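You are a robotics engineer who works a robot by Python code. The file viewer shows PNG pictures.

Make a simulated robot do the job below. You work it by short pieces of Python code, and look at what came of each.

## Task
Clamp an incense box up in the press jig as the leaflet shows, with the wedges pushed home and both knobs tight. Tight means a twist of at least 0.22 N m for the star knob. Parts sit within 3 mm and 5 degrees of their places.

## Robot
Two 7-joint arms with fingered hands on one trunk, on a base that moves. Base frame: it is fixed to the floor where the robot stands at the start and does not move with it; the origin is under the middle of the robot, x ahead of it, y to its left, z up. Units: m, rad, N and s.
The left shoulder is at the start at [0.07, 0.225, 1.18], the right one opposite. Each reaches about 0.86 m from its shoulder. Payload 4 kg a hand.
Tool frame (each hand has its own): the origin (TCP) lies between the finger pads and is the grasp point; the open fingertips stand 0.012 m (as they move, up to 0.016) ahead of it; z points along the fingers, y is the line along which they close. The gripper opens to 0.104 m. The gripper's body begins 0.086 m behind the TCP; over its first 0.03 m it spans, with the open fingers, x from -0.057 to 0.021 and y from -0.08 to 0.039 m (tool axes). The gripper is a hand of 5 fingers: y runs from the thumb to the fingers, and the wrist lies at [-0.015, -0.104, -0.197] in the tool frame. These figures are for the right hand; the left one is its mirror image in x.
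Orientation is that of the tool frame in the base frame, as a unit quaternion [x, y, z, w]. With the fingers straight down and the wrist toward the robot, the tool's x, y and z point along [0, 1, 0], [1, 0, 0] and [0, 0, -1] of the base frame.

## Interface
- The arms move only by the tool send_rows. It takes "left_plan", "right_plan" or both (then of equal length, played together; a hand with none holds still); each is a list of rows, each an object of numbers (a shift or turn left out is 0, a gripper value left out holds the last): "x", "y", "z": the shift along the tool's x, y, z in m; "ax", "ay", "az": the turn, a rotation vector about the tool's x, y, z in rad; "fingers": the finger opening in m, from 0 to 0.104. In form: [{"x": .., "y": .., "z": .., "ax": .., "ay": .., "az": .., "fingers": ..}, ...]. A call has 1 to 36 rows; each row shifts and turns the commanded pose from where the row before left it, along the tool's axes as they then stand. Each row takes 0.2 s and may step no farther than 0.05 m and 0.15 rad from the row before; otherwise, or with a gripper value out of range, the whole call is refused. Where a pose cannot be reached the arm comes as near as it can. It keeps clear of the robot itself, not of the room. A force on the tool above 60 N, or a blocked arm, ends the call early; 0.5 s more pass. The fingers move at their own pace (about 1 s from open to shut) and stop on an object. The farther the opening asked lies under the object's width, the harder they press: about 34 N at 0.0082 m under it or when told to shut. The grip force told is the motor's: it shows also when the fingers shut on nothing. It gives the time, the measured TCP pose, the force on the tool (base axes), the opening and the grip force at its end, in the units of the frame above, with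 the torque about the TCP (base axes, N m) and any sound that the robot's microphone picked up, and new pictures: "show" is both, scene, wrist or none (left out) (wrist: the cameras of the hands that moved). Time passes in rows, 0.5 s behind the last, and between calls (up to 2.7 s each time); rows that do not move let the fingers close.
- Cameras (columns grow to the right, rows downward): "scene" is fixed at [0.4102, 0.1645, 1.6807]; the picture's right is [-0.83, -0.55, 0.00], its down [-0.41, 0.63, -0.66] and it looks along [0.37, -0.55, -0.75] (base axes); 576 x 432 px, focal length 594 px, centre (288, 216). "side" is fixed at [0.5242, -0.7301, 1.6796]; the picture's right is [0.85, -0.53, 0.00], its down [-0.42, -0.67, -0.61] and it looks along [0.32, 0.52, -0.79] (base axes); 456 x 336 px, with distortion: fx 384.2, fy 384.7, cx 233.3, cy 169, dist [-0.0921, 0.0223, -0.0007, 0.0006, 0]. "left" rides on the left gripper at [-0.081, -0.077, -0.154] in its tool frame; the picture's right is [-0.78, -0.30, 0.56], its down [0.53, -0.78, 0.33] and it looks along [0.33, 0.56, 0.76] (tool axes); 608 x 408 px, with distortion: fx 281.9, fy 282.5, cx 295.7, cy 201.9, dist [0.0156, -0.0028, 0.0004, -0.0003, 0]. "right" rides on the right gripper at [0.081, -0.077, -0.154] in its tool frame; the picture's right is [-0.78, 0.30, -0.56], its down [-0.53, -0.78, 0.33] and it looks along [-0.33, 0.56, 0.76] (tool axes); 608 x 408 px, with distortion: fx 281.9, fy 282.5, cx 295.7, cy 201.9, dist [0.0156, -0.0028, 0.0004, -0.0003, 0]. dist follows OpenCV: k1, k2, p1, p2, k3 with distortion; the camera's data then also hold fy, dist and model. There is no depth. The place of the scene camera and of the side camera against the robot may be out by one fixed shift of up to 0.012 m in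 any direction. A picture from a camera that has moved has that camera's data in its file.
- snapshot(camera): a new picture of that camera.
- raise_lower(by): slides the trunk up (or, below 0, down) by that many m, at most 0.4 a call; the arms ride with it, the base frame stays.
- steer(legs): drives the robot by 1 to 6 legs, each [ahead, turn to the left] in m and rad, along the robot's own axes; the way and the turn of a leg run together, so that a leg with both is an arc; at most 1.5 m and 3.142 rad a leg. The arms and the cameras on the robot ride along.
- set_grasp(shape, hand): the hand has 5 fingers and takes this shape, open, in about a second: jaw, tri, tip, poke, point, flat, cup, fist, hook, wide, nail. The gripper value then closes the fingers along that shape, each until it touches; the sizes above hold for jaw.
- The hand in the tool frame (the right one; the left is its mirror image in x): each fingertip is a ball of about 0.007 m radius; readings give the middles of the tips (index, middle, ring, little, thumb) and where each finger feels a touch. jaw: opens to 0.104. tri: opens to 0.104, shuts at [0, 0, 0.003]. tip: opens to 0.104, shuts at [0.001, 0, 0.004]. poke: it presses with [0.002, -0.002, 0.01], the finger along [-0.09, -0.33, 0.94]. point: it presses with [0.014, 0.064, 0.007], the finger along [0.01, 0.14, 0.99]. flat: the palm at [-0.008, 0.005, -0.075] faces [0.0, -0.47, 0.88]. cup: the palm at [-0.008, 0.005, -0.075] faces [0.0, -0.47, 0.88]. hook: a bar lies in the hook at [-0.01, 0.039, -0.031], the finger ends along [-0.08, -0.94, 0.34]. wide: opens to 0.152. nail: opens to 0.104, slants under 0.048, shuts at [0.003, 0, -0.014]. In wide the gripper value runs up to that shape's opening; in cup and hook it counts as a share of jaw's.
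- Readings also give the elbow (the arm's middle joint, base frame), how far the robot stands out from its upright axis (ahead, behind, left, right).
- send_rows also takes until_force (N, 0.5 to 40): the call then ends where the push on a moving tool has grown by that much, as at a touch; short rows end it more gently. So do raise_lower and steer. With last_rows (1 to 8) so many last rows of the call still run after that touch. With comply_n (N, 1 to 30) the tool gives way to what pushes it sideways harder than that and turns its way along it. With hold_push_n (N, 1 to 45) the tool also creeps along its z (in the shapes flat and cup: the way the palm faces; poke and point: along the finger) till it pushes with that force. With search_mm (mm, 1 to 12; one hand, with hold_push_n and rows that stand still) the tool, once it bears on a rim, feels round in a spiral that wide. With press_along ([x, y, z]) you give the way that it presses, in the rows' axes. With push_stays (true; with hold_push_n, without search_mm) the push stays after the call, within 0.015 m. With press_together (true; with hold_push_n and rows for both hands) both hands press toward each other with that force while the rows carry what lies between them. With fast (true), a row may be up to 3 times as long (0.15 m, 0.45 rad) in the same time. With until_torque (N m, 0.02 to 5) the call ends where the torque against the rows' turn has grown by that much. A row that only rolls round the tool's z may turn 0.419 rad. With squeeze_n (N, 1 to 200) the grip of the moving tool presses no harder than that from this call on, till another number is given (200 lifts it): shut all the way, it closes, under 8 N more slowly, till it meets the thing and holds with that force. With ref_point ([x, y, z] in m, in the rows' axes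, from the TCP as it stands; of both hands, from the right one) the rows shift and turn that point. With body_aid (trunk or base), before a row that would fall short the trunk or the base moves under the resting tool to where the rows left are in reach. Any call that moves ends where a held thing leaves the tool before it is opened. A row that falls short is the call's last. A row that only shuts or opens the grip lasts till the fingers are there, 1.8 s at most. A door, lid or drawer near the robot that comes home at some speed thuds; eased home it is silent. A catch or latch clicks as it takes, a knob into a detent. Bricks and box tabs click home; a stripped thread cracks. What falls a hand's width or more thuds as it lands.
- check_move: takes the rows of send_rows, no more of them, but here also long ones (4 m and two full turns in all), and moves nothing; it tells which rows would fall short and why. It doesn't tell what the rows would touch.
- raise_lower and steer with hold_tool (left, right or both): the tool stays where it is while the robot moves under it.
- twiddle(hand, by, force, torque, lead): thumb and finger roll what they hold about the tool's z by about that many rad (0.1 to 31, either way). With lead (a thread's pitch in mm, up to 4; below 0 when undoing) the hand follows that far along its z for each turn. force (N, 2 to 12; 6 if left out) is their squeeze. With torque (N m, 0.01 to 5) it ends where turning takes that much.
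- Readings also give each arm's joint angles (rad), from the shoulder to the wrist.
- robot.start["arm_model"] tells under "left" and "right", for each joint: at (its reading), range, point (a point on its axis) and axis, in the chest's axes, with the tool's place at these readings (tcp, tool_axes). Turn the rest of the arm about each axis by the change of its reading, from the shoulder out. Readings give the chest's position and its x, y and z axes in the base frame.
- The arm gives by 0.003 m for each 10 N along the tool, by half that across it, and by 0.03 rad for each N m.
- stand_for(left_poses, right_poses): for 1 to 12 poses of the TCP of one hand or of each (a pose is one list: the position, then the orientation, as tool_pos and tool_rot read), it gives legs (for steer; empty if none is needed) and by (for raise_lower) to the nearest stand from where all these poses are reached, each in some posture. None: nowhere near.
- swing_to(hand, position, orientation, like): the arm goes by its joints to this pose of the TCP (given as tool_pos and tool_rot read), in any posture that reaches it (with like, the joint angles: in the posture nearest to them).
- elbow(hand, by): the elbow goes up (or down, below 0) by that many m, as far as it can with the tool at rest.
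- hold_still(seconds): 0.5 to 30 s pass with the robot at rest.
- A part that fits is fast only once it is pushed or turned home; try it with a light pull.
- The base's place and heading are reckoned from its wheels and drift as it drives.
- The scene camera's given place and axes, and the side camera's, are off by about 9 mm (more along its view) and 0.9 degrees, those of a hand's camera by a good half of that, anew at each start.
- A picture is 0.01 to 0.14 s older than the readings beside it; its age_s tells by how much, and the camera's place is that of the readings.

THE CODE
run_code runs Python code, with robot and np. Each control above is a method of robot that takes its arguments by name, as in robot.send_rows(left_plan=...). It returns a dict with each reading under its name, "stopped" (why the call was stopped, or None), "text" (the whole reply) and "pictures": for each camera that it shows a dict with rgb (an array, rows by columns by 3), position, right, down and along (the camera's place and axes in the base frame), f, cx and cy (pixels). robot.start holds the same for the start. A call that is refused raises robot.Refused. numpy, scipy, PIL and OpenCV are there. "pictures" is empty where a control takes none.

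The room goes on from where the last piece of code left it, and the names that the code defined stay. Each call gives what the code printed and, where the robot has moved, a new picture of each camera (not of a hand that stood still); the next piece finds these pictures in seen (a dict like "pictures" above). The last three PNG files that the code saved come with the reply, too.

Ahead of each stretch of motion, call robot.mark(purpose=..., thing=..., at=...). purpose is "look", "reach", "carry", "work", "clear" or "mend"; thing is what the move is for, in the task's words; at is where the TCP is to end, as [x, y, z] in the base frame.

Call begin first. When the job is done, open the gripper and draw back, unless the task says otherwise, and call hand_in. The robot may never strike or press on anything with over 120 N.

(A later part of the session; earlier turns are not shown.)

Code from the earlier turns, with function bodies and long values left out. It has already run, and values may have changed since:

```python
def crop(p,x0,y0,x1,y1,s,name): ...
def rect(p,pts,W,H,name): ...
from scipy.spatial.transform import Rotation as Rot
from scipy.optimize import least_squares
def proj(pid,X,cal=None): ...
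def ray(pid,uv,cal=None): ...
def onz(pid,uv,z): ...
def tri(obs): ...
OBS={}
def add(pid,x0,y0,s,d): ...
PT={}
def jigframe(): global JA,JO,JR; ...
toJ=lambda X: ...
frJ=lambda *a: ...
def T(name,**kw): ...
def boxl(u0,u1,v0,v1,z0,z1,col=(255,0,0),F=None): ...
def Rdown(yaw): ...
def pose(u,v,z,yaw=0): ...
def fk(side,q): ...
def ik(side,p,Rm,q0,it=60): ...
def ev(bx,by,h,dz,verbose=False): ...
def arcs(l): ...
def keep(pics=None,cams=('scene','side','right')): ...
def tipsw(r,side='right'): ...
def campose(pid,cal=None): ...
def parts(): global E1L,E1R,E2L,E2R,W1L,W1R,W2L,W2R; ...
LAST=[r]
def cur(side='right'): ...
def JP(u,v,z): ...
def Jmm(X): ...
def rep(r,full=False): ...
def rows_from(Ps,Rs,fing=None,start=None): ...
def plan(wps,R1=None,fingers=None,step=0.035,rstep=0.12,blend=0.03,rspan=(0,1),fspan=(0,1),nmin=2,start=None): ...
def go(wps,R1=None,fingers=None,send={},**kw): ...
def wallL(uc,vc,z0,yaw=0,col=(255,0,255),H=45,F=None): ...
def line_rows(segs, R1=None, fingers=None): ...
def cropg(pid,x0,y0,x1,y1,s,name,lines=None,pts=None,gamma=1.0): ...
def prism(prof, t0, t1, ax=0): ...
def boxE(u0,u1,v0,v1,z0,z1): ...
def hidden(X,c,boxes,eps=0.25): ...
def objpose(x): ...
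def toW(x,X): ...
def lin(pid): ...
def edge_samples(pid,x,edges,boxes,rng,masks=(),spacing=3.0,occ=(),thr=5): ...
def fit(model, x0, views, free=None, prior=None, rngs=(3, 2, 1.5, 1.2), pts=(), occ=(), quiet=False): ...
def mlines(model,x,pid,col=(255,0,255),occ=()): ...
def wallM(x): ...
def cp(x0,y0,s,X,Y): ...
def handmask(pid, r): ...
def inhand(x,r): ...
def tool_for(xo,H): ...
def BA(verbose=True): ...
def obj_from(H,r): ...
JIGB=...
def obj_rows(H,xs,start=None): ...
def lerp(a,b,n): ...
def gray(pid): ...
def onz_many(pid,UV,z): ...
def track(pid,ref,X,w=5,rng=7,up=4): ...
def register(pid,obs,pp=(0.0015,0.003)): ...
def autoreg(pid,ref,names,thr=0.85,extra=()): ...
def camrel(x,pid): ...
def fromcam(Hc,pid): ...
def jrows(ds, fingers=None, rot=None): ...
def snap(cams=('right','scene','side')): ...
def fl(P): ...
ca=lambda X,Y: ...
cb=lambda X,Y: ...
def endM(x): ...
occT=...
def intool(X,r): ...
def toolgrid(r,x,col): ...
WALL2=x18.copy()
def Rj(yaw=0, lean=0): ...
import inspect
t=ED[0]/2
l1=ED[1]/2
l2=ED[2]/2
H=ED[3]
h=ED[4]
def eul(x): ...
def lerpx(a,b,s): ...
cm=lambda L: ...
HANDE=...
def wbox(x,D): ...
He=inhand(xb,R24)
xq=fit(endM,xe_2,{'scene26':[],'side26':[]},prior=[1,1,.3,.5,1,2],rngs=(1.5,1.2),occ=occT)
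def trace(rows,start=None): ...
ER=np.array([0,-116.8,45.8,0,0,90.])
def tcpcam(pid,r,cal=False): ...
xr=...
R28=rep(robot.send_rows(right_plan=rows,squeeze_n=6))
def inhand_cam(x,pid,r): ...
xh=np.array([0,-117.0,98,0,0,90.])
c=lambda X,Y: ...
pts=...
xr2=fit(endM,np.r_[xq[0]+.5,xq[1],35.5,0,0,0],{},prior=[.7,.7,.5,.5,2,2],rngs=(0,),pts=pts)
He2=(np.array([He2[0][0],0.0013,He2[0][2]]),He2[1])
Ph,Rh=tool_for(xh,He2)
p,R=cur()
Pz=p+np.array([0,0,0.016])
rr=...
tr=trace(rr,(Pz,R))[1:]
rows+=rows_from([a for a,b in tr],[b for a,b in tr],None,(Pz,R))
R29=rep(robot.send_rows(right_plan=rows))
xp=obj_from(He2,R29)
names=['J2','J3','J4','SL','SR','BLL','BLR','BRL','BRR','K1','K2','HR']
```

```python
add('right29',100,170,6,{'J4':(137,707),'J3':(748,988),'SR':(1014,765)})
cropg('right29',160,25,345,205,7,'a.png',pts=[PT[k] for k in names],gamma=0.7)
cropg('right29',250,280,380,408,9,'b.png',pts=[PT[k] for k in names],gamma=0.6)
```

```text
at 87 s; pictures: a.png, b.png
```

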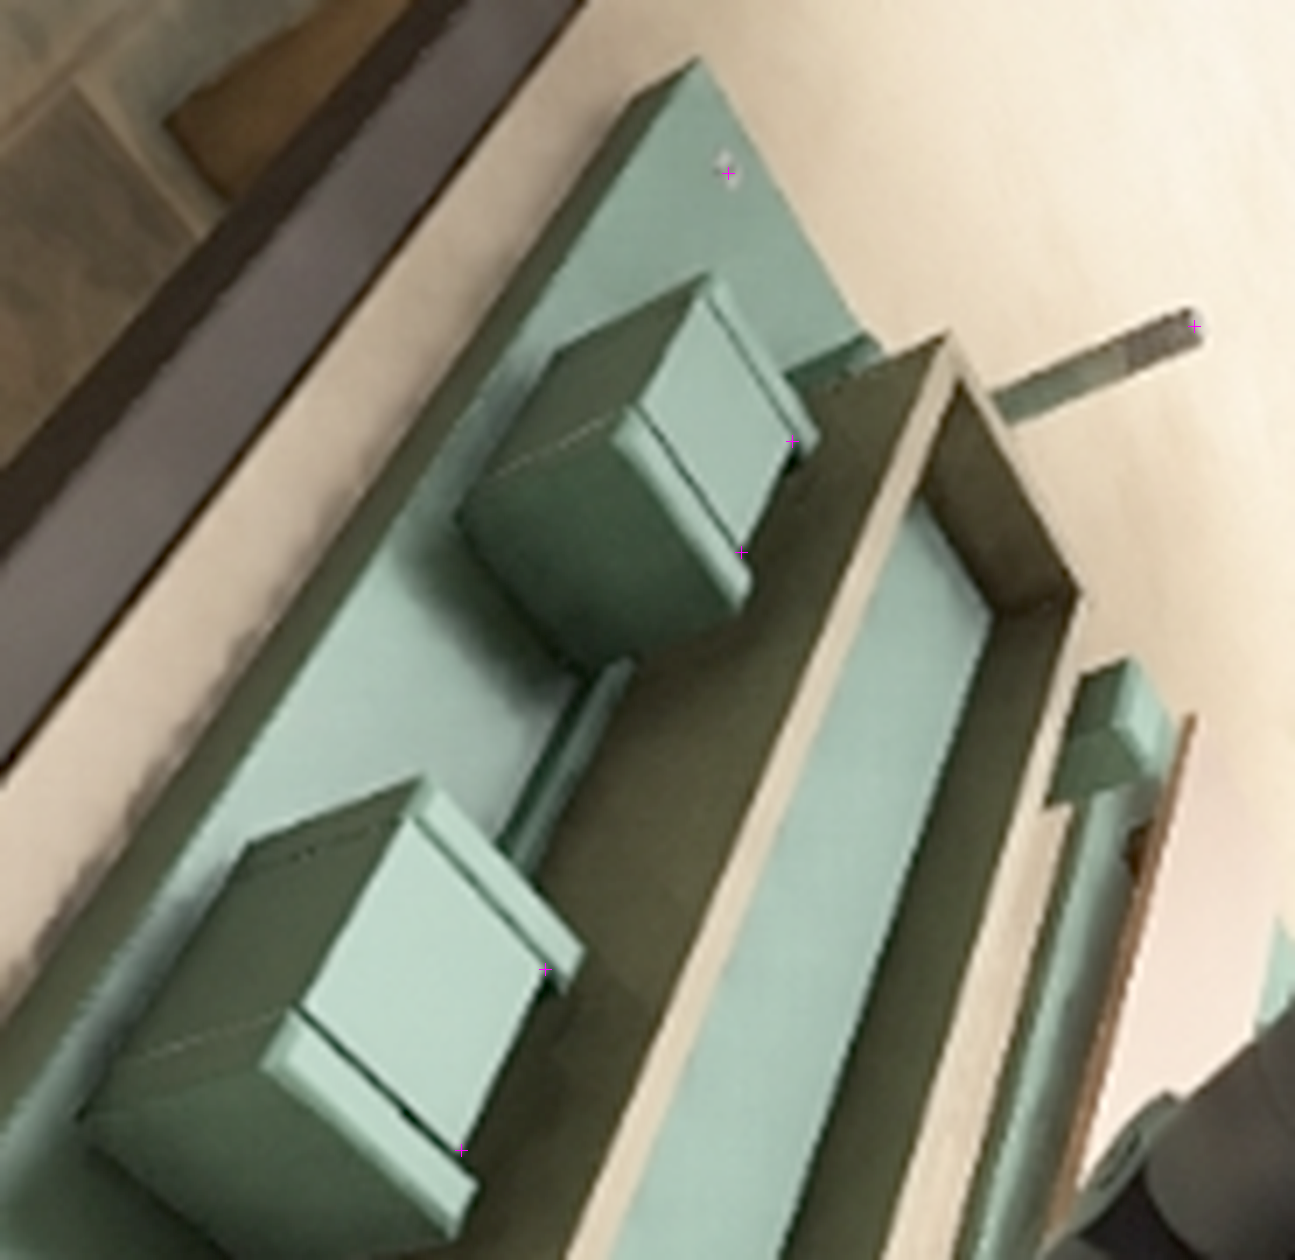

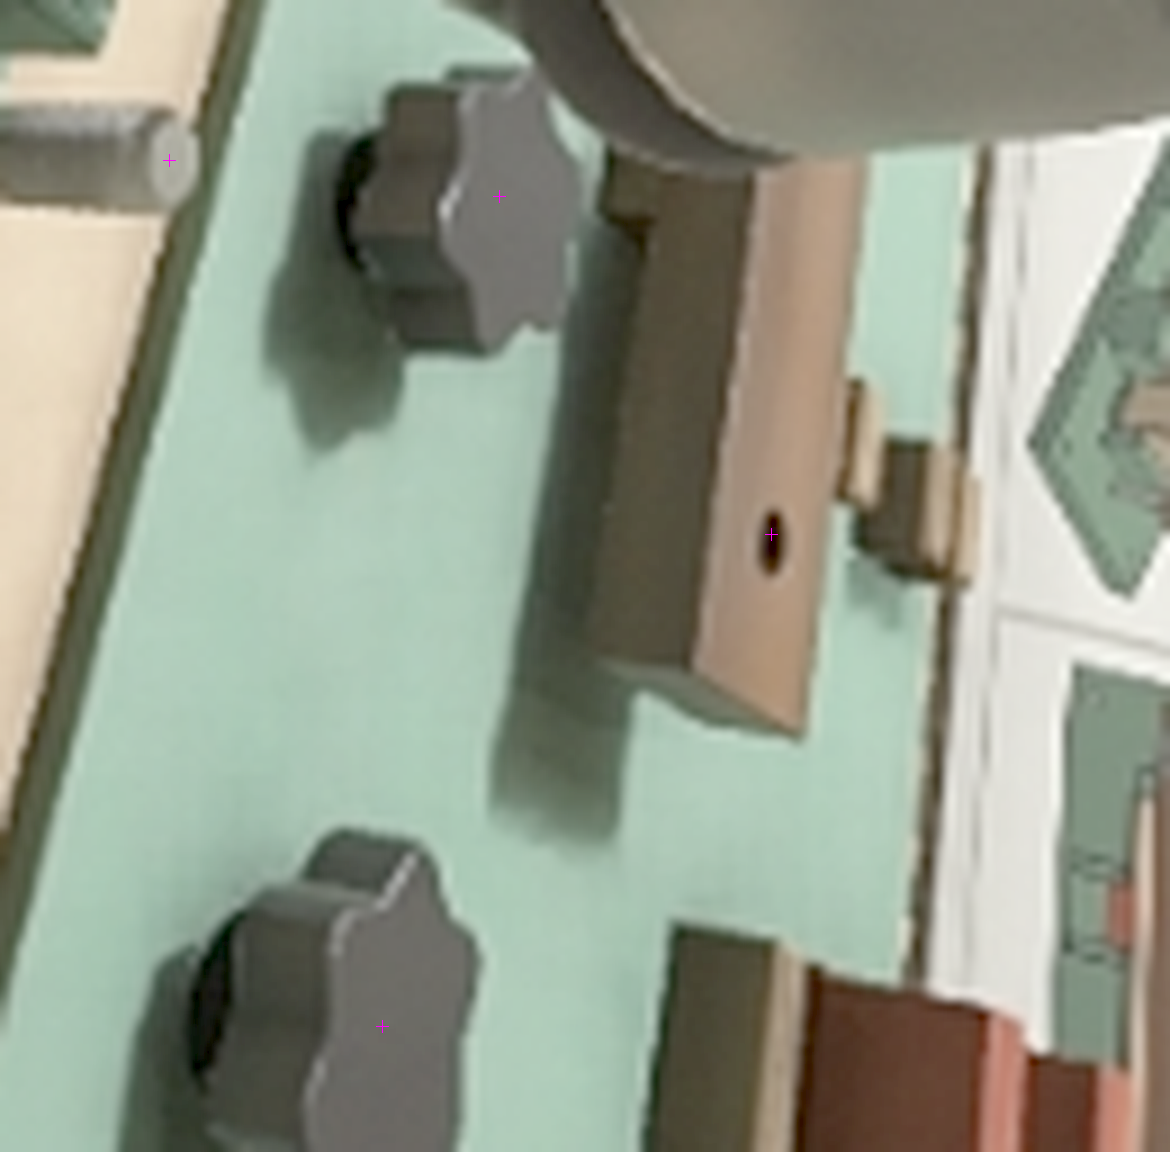

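```python
add('right29',160,25,7,{'J2':(726,170),'SL':(1196,326),'BLL':(792,441),'BLR':(739,552),'BRL':(545,971),'BRR':(455,1152)})
add('right29',250,280,9,{'HR':(772,543)})
BA(False)
print({k:(np.round(Jmm(PT[k]),1).tolist(),round(float(np.linalg.norm(proj('right29',PT[k])[0]-OBS[k]['right29'])),1)) for k in OBS if 'right29' in OBS[k]})
print('cam shift',Jmm(tcpcam('right29',R29,True)),Jmm(tcpcam('right29',R29)))
c=lambda X,Y: cp(190,190,9,X,Y)
pts=[('right29',(t,l1,0),c(897,333)),('right29',(-t,l1,0),c(878,400)),('right29',(t,l1,-h),c(648,365)),('right29',(-t,l1,-h),c(622,425)),('right29',(t,l2,-H),c(463,430)),('right29',(-t,l2,-H),c(440,490)),('right29',(-t,l2,-h),c(660,464)),('right29',(-t,-l2,-H),c(725,733))]
pts+=[('scene29',(t,l2,-H),cp(310,205,16,715,720)),('scene29',(t,-l2,-H),cp(310,205,16,372,545))]*2
xc=fit(endM,xp,{},prior=[2,2,2,4,4,4],rngs=(0,),pts=pts); print(eul(xc), np.round(Jmm(toW(xc,[(0,0,-H),(0,l2,-H),(0,-l2,-H)])),1))
smask=[[cp(310,205,16,a,b).tolist() for a,b in [(440,120),(470,330),(520,440),(530,540),(650,590),(800,500),(960,400),(960,0),(450,0)]]]
xc2=fit(endM,xc,{'right29':HANDE,'scene29':smask},prior=[1,1,1,2,2,2],rngs=(1.2,1.2),pts=pts); print(eul(xc2), np.round(Jmm(toW(xc2,[(0,0,-H),(0,l2,-H),(0,-l2,-H)])),1))
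cropg('right29',190,190,330,320,9,'b.png',lines=mlines(endM,xc2,'right29')+mlines(wallM,WALL2,'right29',(0,255,255),occ=JIGB)+mlines(wallM,np.r_[26.3,0.4,45.8,0,0,0],'right29',(0,255,255),occ=JIGB),gamma=0.7)
cropg('scene29',310,205,370,265,16,'c.png',lines=mlines(endM,xc2,'scene29')+mlines(wallM,WALL2,'scene29',(0,255,255),occ=JIGB)+mlines(wallM,np.r_[26.3,0.4,45.8,0,0,0],'scene29',(0,255,255),occ=JIGB),gamma=0.7)
```

```text
JO [ 0.7168 -0.3234  0.7982] JA -2.1969457938968673 cost 103.10440058066595
{'J2': ([-55.8, 164.7, 0.0], 0.3), 'J3': ([46.2, -164.5, -0.0], 0.1), 'J4': ([-55.8, -164.8, -0.0], 0.0), 'SL': ([-0.0, 147.9, 75.6], 0.2), 'SR': ([0.0, -147.9, 75.8], 0.2), 'HR': ([227.8, -117.6, 20.3], 0.1), 'BLL': ([-39.9, 75.3, 33.6], 0.1), 'BLR': ([-39.8, 44.9, 33.6], 0.1), 'BRL': ([-39.7, -44.7, 33.6], 0.3), 'BRR': ([-39.8, -74.7, 33.5], 0.2)}
cam shift [ -12.8448 -117.6339   95.323 ] [ -13.3467 -118.144    95.8884]
fit [  -1.25 -116.27  101.2     1.1     1.5    90.33] 
   sd [0.32 0.34 0.31 0.32 0.42 0.42] {} med res px 0.26
[-0.26  1.65  0.33] [[  -2.6 -116.5   55.2]
 [ -25.6 -116.6   55.9]
 [  20.5 -116.3   54.6]]
fit [  -1.74 -116.17  101.45    0.58    2.23   90.75] 
   sd [0.25 0.21 0.2  0.25 0.4  0.3 ] {'right29': 45, 'scene29': 15} med res px 0.15
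[-1.05  1.79  0.76] [[  -3.2 -117.    55.5]
 [ -26.2 -117.3   56.2]
 [  19.9 -116.7   54.8]]
at 87 s; pictures: b.png, c.png
```

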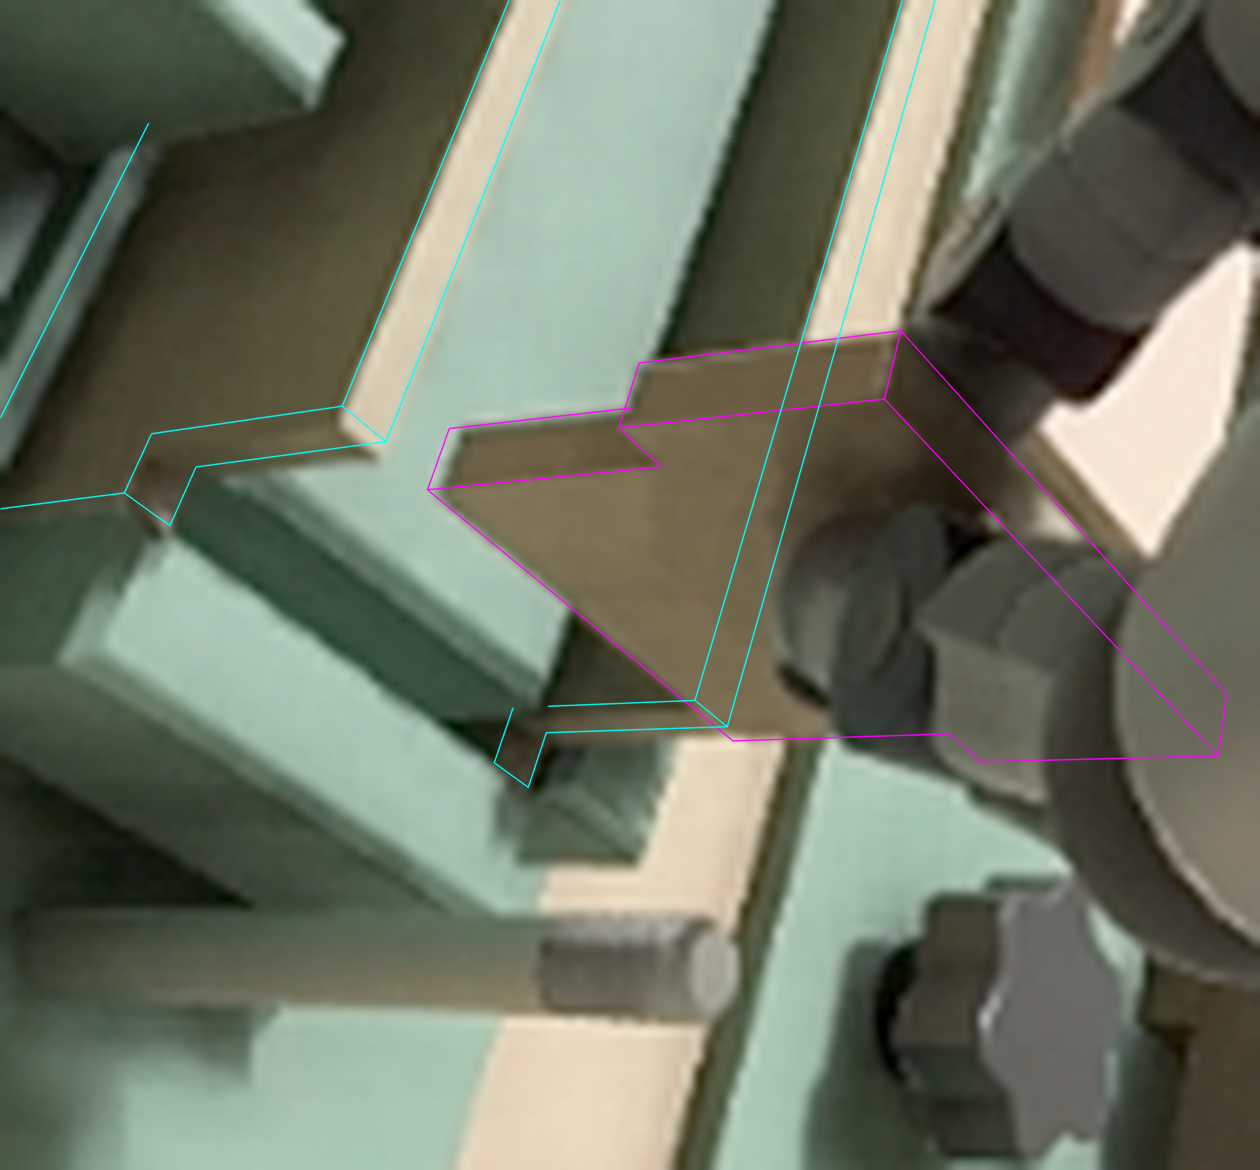

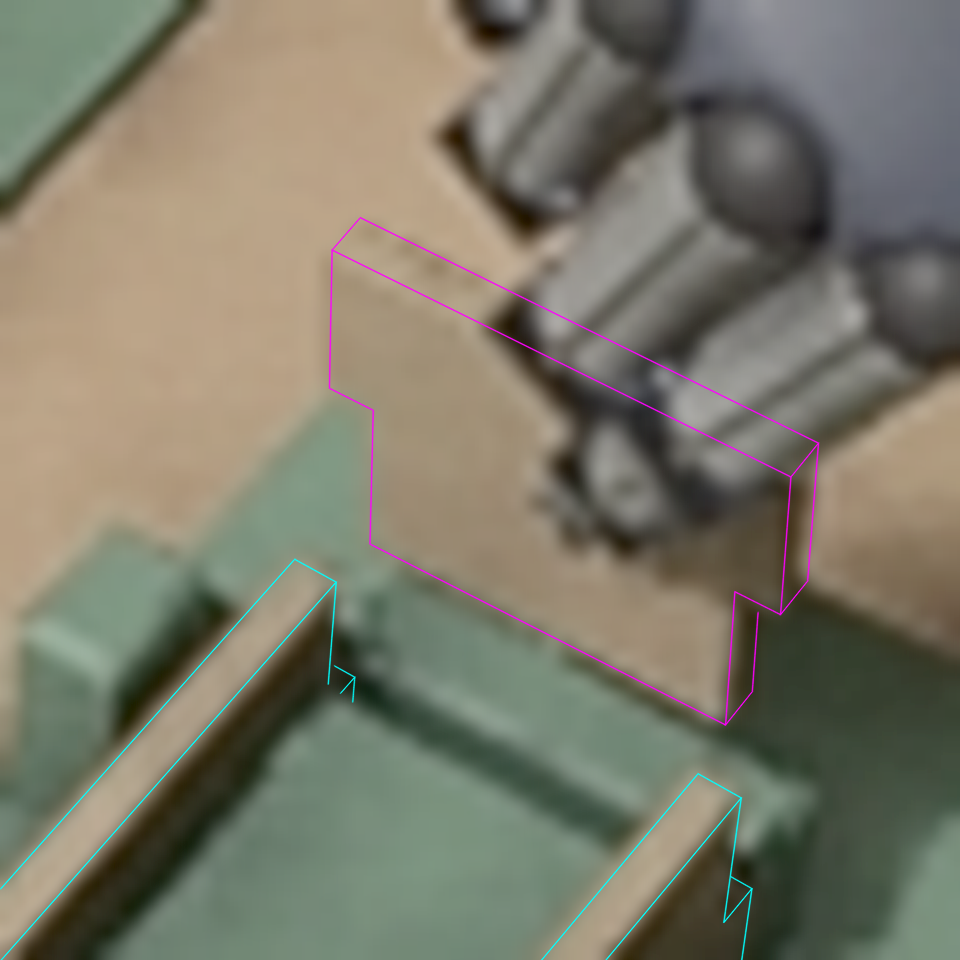

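```python
print('xp',xp,eul(xp))
c=lambda X,Y: cp(190,190,9,X,Y)
for nm,uv,z in [('near out',c(340,422),45.8),('near in',c(378,457),45.8),('far in',c(703,708),45.8),('core far top',c(545,680),28),('core far low',c(537,703),25.5),('core near top',c(268,474),28),('core near low',c(225,480),25.5),('stop in near',c(172,540),24),('stop in far',c(503,772),24)]:
    print(nm,np.round(Jmm(onz('right29',uv,JP(0,0,z)[2])),1))
c8=lambda X,Y: cp(190,170,9,X,Y)
p28=[((t,l1,0),c8(895,514)),((-t,l1,0),c8(875,583)),((t,l1,-h),c8(645,547)),((-t,l1,-h),c8(621,608)),((t,l2,-H),c8(461,611)),((-t,l2,-H),c8(440,671)),((-t,l2,-h),c8(660,648)),((-t,-l2,-H),c8(725,913))]
def f(x):
    r=[((proj('right29',toW(x,X))[0]-uv)/0.35) for X,uv in p28]
    r+=[(proj(p,toW(x,X))[0]-uv)/0.35 for p,X,uv in pts[8:10]]
    y=fromcam(camrel(x,'right29'),'right28')
    r+=[(y[:3]-[334.8,-85.3,35.5])/[1,1,0.9],[y[3]/0.35,y[4]/2,y[5]/2]]
    return np.concatenate(r)
so=least_squares(f,xc); xd=so.x; print(xd,eul(xd),np.round(so.fun,1),fromcam(camrel(xd,'right29'),'right28'))
print(np.round(Jmm(toW(xd,[(0,0,-H),(0,l2,-H),(0,-l2,-H)])),1))
cropg('scene29',310,205,370,265,16,'c.png',lines=mlines(endM,xd,'scene29'),gamma=0.7)
```

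```text
xp [  -0.8101 -117.2041  100.1818    0.2305   -0.0414   89.8729] [ 0.17  0.12 -0.13]
near out [ -28.5 -114.2   45.8]
near in [ -23.4 -114.5   45.8]
far in [  24.9 -113.5   45.8]
core far top [  21.3 -111.7   28. ]
core far low [  23.8 -112.9   25.5]
core near top [ -19.6 -112.3   28. ]
core near low [ -21.7 -113.9   25.5]
stop in near [ -23.2 -120.6   24. ]
stop in far [  23.9 -120.1   24. ]
[  -1.2437 -116.2765  101.086     0.8697    1.0248   90.5103] [-0.1   1.2   0.51] [ 0.8  0.4  1.4  0.2 -1.6 -0.8 -0.8  0.3 -2.1 -1.1 -2.6 -0.9  0.4  0.   4.3  2.2 -0.2  1.5 -2.2 -0.2 -0.3 -1.2  1.1  2.3 -0.2  0.9] [334.5267 -86.5065  36.452    0.7922  -0.3089   1.8914]
[[  -2.2 -116.4   55.1]
 [ -25.3 -116.6   55.6]
 [  20.8 -116.2   54.6]]
at 87 s; pictures: c.png
```

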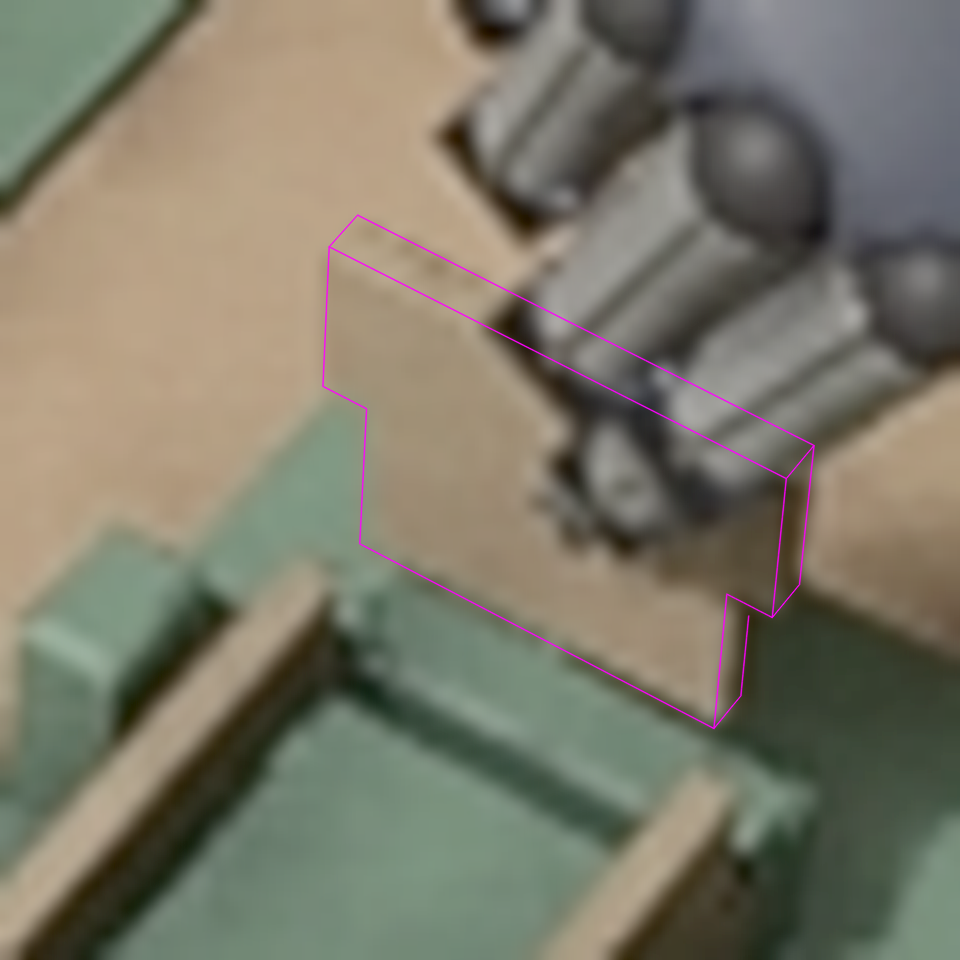

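```python
def relrows(xa_,xs):
    # rows that take the held object from pose xa_ through poses xs (relative to the present command)
    p,R=cur(); Hh=inhand(xa_,LAST[0]); return obj_rows(Hh,xs)
xt=np.array([0.0,-117.6,77.5,0,0,90.])
xs=[]
for s_,z in [(0.5,98.5),(1,94),(1,89),(1,84),(1,80),(1,77.5)]:
    q=lerpx(xd,xt,s_); q[2]=z; xs.append(q)
R30=rep(robot.send_rows(right_plan=relrows(xd,xs),until_force=3))
```

```text
t 88.9 stopped: None | TCP(J) [ -12.2 -117.2   70.3] rot(J)deg [-15.88 -22.56  86.34] F(J) [-0.6 -0.4 -0.3] T [-0.01 -0.   -0.03] open 0.0023 gripF 5.8
    right_fingertips: [[0.0011, 0.0085, 0.004], [-0.0081, -0.0023, -0.0578], [-0.0249, -0.0053, -0.0656], [-0.0375, -0.006, -0.0702], [0.0005, -0.0075, 0.0029]]
    right_touch: [[0.0008, 0.0036, 0.0032], -, -, -, [0.0011, -0.0014, 0.003]]
    right_joint angles: [0.126, 1.747, -1.349, 1.765, 0.49, 0.614, -0.188]
    right_elbow: [0.5186, -0.564, 1.3369]
    right joints allow a turn about the tool's z of: [2.443, -2.967]
    trunk travel left (down, up): [-0.794, 0.146]
at 89 s; pictures: scene, right, side
```

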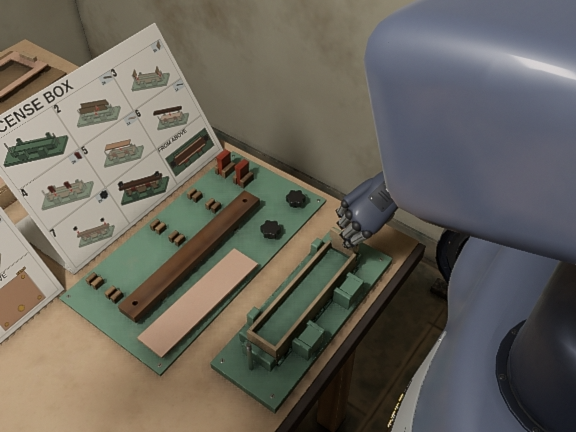

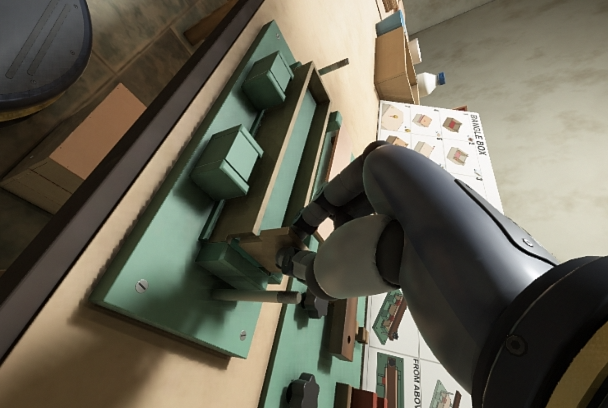

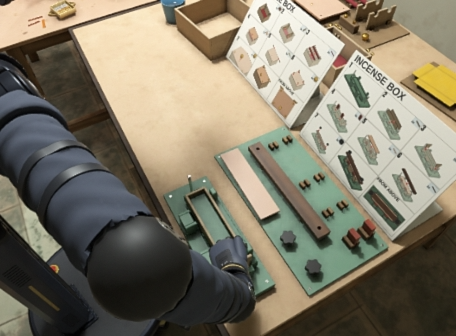

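```python
n=keep()
autoreg('right30','right29',['J2','J3','J4','SL','SR','BLL','BLR','BRL','BRR','HR'],thr=0.8)
xp=fromcam(camrel(xd,'right29'),'right30'); print(xp,eul(xp),np.round(Jmm(toW(xp,[(0,0,-H),(0,l2,-H),(0,-l2,-H)])),1))
cropg('right30',190,190,330,320,9,'a.png',lines=mlines(endM,xp,'right30'),gamma=0.7)
cropg('right30',190,190,330,320,9,'b.png',gamma=0.7)
cropg('scene30',310,205,370,265,16,'c.png',lines=mlines(endM,xp,'scene30'),gamma=0.7)
```

```text
kept ['scene30', 'side30', 'right30']
[('J2', 0.88), ('J3', 0.95), ('J4', 0.94), ('SL', 0.99), ('BLL', 0.99), ('BLR', 0.99), ('BRL', 0.99), ('BRR', 1.0), ('HR', 0.99)]
reg right30 shift(J,mm) [-0.8  1.   0.3] rot mrad [ 0.3 -0.2 -2.3] res [0.2 0.1 0.1 0.2 0.2 0.1 0.1 0.1 0.2]
[   0.     -116.6003   76.7945   -0.146     0.2735   90.0612] [-0.27  0.08  0.06] [[  -0.1 -116.8   30.8]
 [ -23.1 -116.8   30.8]
 [  23.  -116.8   30.8]]
at 89 s; pictures: a.png, b.png, c.png
```

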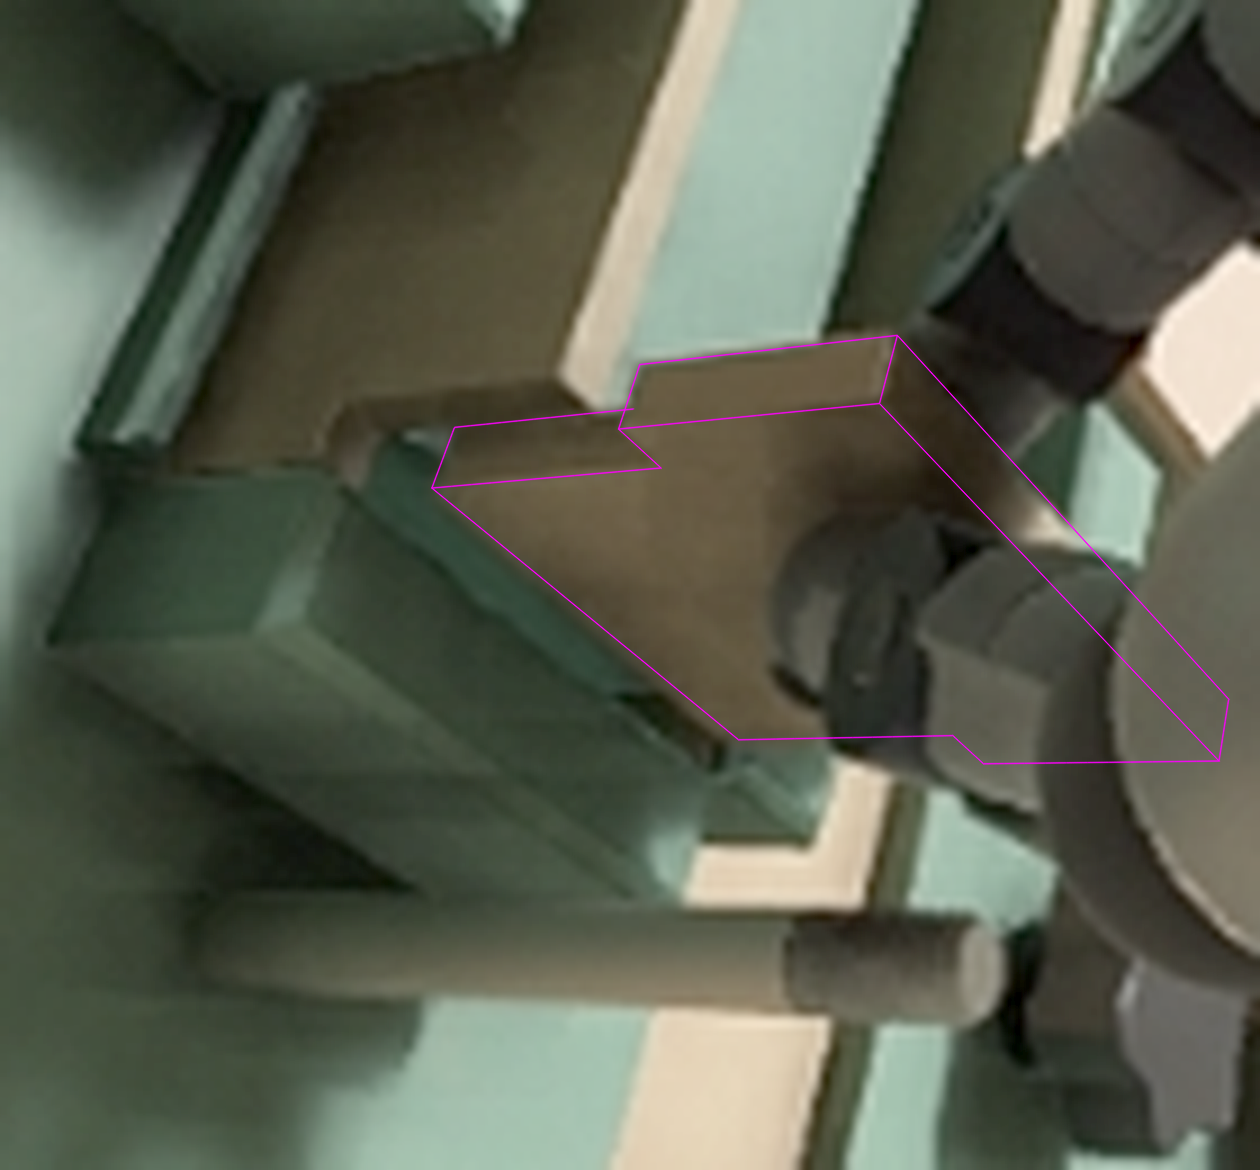

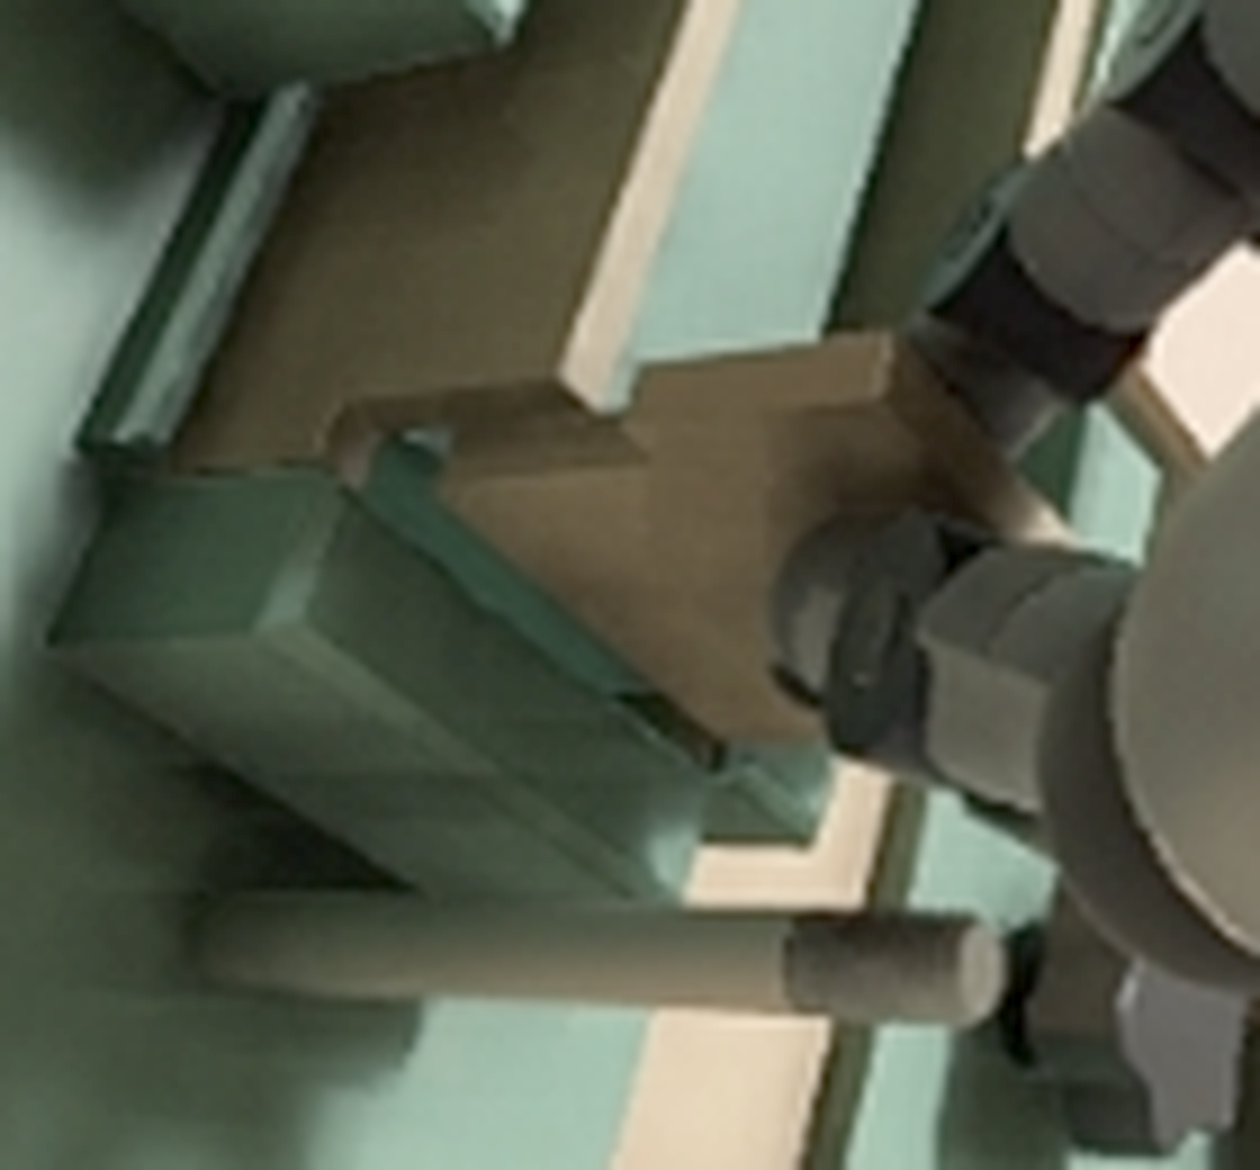

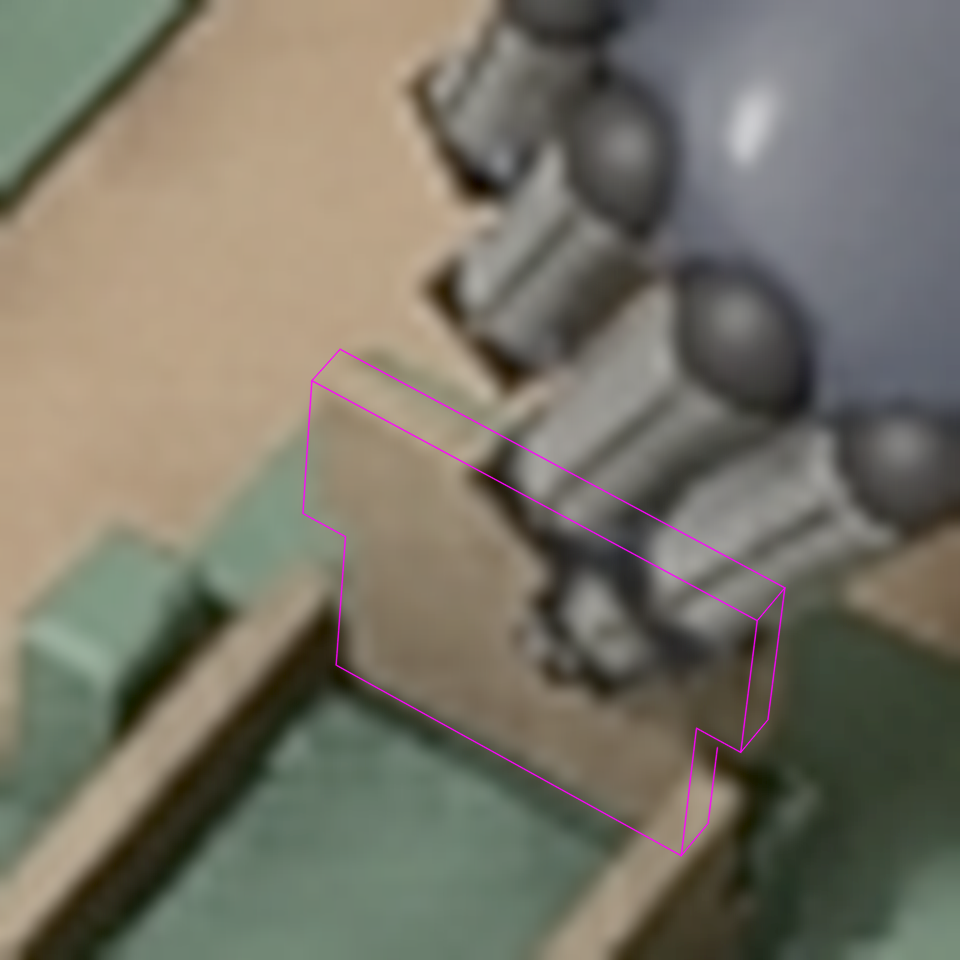

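```python
ds=[(0.1,-0.3,-1.5),(0,0,-1.5),(0,0,-1.5),(0,0,-1.5),(0,0,-1.5),(0,0,-1.5),(0,0,-2),(0,0,-3),(0,0,-3.5),(0,0,-3.5),(0,0,-3.5),(0,0,-3),(0,0,-2),(0,0,-1.5),(0,0,-1),(0,0,-0.7)]
print(np.sum(ds,0))
R31=rep(robot.send_rows(right_plan=jrows(ds),until_force=2.5))
n=keep()
cropg('right31',190,190,330,320,9,'b.png',gamma=0.6)
```

```text
[  0.1  -0.3 -32.7]
t 92.7 stopped: stopped in row 16 (right hand): the force on the tool changed by as much as was asked; the commanded pose now lies on the row's line, as far along as the tool got | TCP(J) [ -11.1 -118.4   39.9] rot(J)deg [-15.88 -22.56  86.34] F(J) [0.9 0.3 0.8] T [0.01 0.01 0.01] open 0.0023 gripF 6.2
    right_fingertips: [[0.0011, 0.0085, 0.004], [-0.0081, -0.0023, -0.0578], [-0.0249, -0.0053, -0.0656], [-0.0375, -0.006, -0.0702], [0.0005, -0.0075, 0.0029]]
    right_touch: [[0.001, 0.0051, 0.0037], -, -, -, [0.001, -0.001, 0.0029]]
    right_joint angles: [0.117, 1.656, -1.354, 1.679, 0.485, 0.614, -0.206]
    right_elbow: [0.5237, -0.5664, 1.3077]
    right joints allow a turn about the tool's z of: [2.443, -2.967]
    trunk travel left (down, up): [-0.794, 0.146]
    stopped in row 16 (right hand): the force on the tool changed by as much as was asked; the commanded pose now lies on the row's line, as far along as the tool got
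kept ['scene31', 'side31', 'right31']
at 93 s; pictures: scene, right, side, b.png
```

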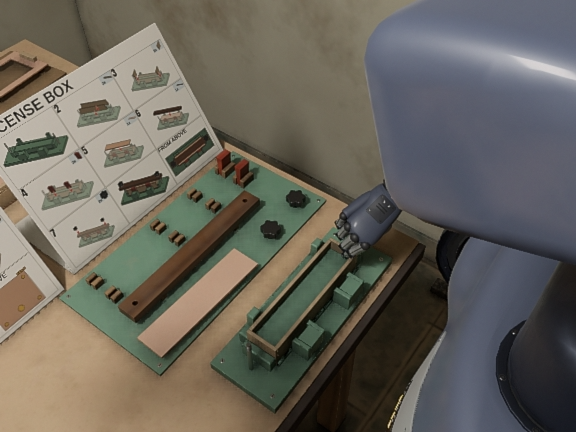

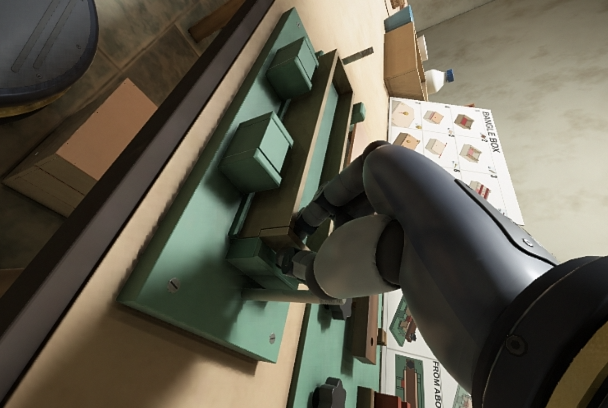

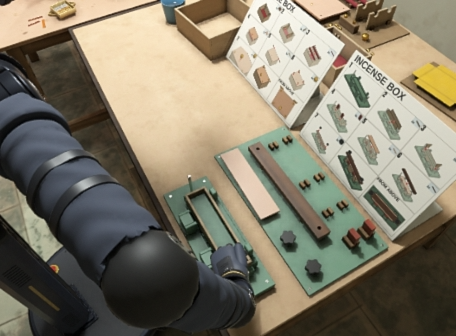

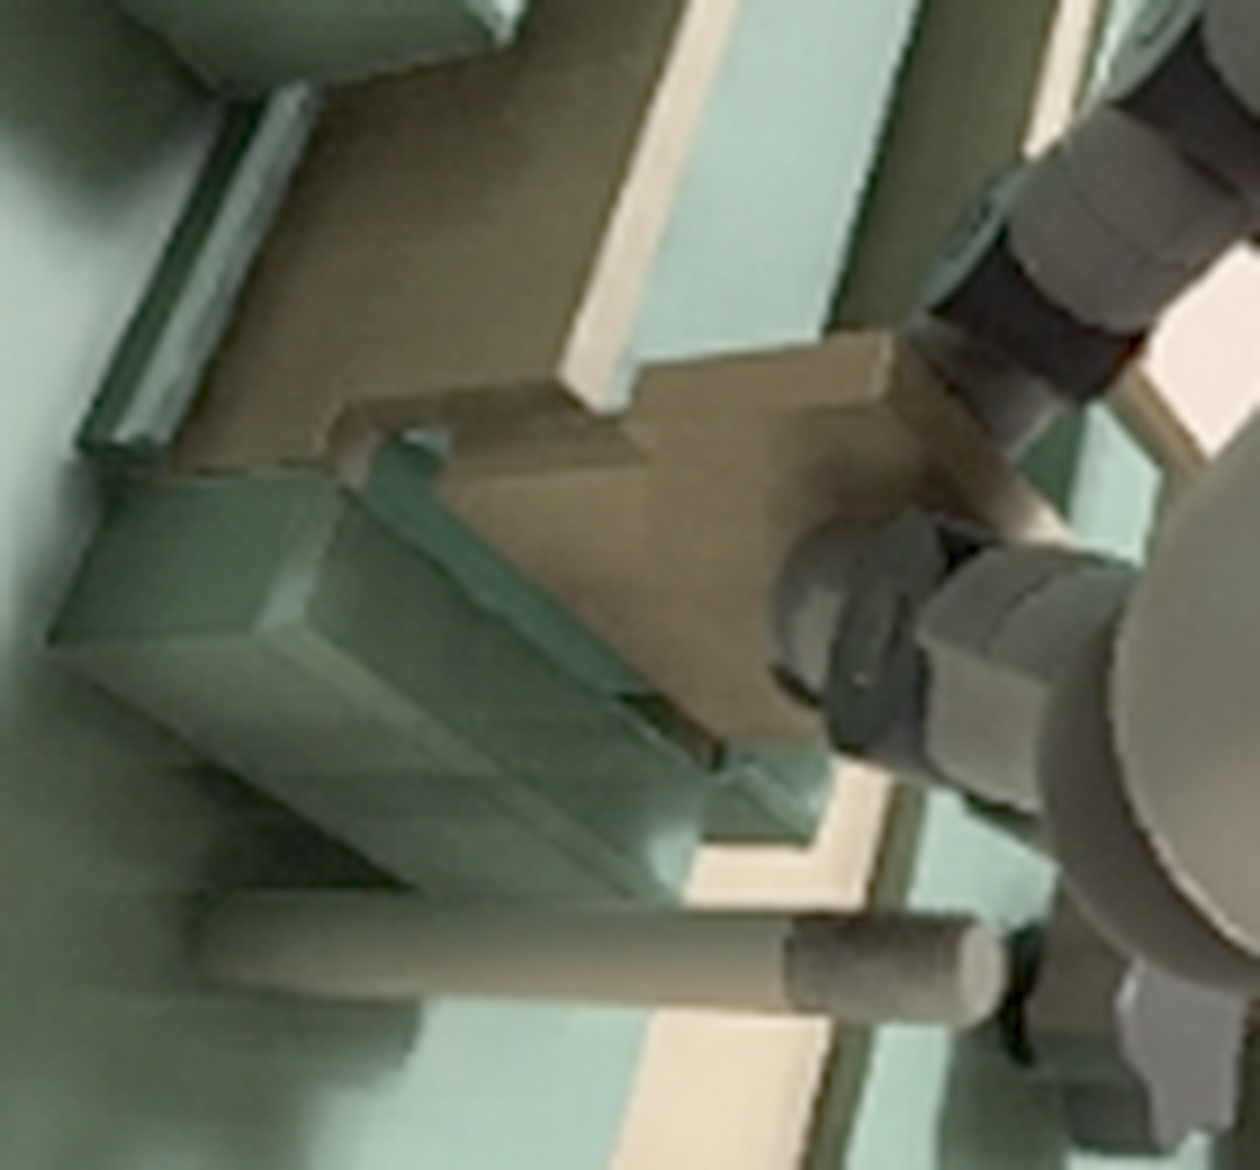

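```python
n=keep()
cropg('right32',190,190,330,320,9,'a.png',gamma=0.6)
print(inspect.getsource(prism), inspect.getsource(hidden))
GD=[14.5,8.0,30.0,50.0]
def wedgeM(x):  # origin: top of the flat (far) face, middle
    a,b,w,Hh=x[6:10] if len(x)>6 else GD
    V=lambda s:[(0,s,0),(-a,s,0),(-b,s,-Hh),(0,s,-Hh)]
    A=np.array(V(w/2),float);B=np.array(V(-w/2),float)
    E=[(A[i],A[(i+1)%4]) for i in range(4)]+[(B[i],B[(i+1)%4]) for i in range(4)]+[(A[i],B[i]) for i in range(4)]
    Bx=[(-(a+(b-a)*(k+1)/8),0,-w/2,w/2,-Hh*(k+1)/8-(0.3 if k<7 else 0),-Hh*k/8+(0.3 if k else 0)) for k in range(8)]
    return E,Bx
xg1=np.r_[292.5,-180,39,0,0,0,GD]; xg2=np.r_[342,-180,39,0,0,0,GD]
cropg('right28',270,280,380,400,10,'b.png',lines=mlines(wedgeM,xg1,'right28')+mlines(wedgeM,xg2,'right28'),gamma=0.7)
cropg('scene32',205,140,265,195,16,'c.png',lines=mlines(wedgeM,xg1,'scene32')+mlines(wedgeM,xg2,'scene32'),gamma=0.7)
```

```text
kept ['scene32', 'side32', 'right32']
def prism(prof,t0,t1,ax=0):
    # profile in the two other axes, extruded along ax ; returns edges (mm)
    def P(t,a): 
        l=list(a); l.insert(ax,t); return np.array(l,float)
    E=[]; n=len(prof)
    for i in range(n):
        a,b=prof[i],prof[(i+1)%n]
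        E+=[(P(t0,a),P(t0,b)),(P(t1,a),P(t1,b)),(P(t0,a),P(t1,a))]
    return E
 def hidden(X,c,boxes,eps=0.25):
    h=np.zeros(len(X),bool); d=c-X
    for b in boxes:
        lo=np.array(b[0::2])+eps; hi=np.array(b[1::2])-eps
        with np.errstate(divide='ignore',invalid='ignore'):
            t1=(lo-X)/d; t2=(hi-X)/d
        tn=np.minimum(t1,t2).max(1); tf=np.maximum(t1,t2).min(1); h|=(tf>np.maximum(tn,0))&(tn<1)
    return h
at 93 s; pictures: a.png, b.png, c.png
```

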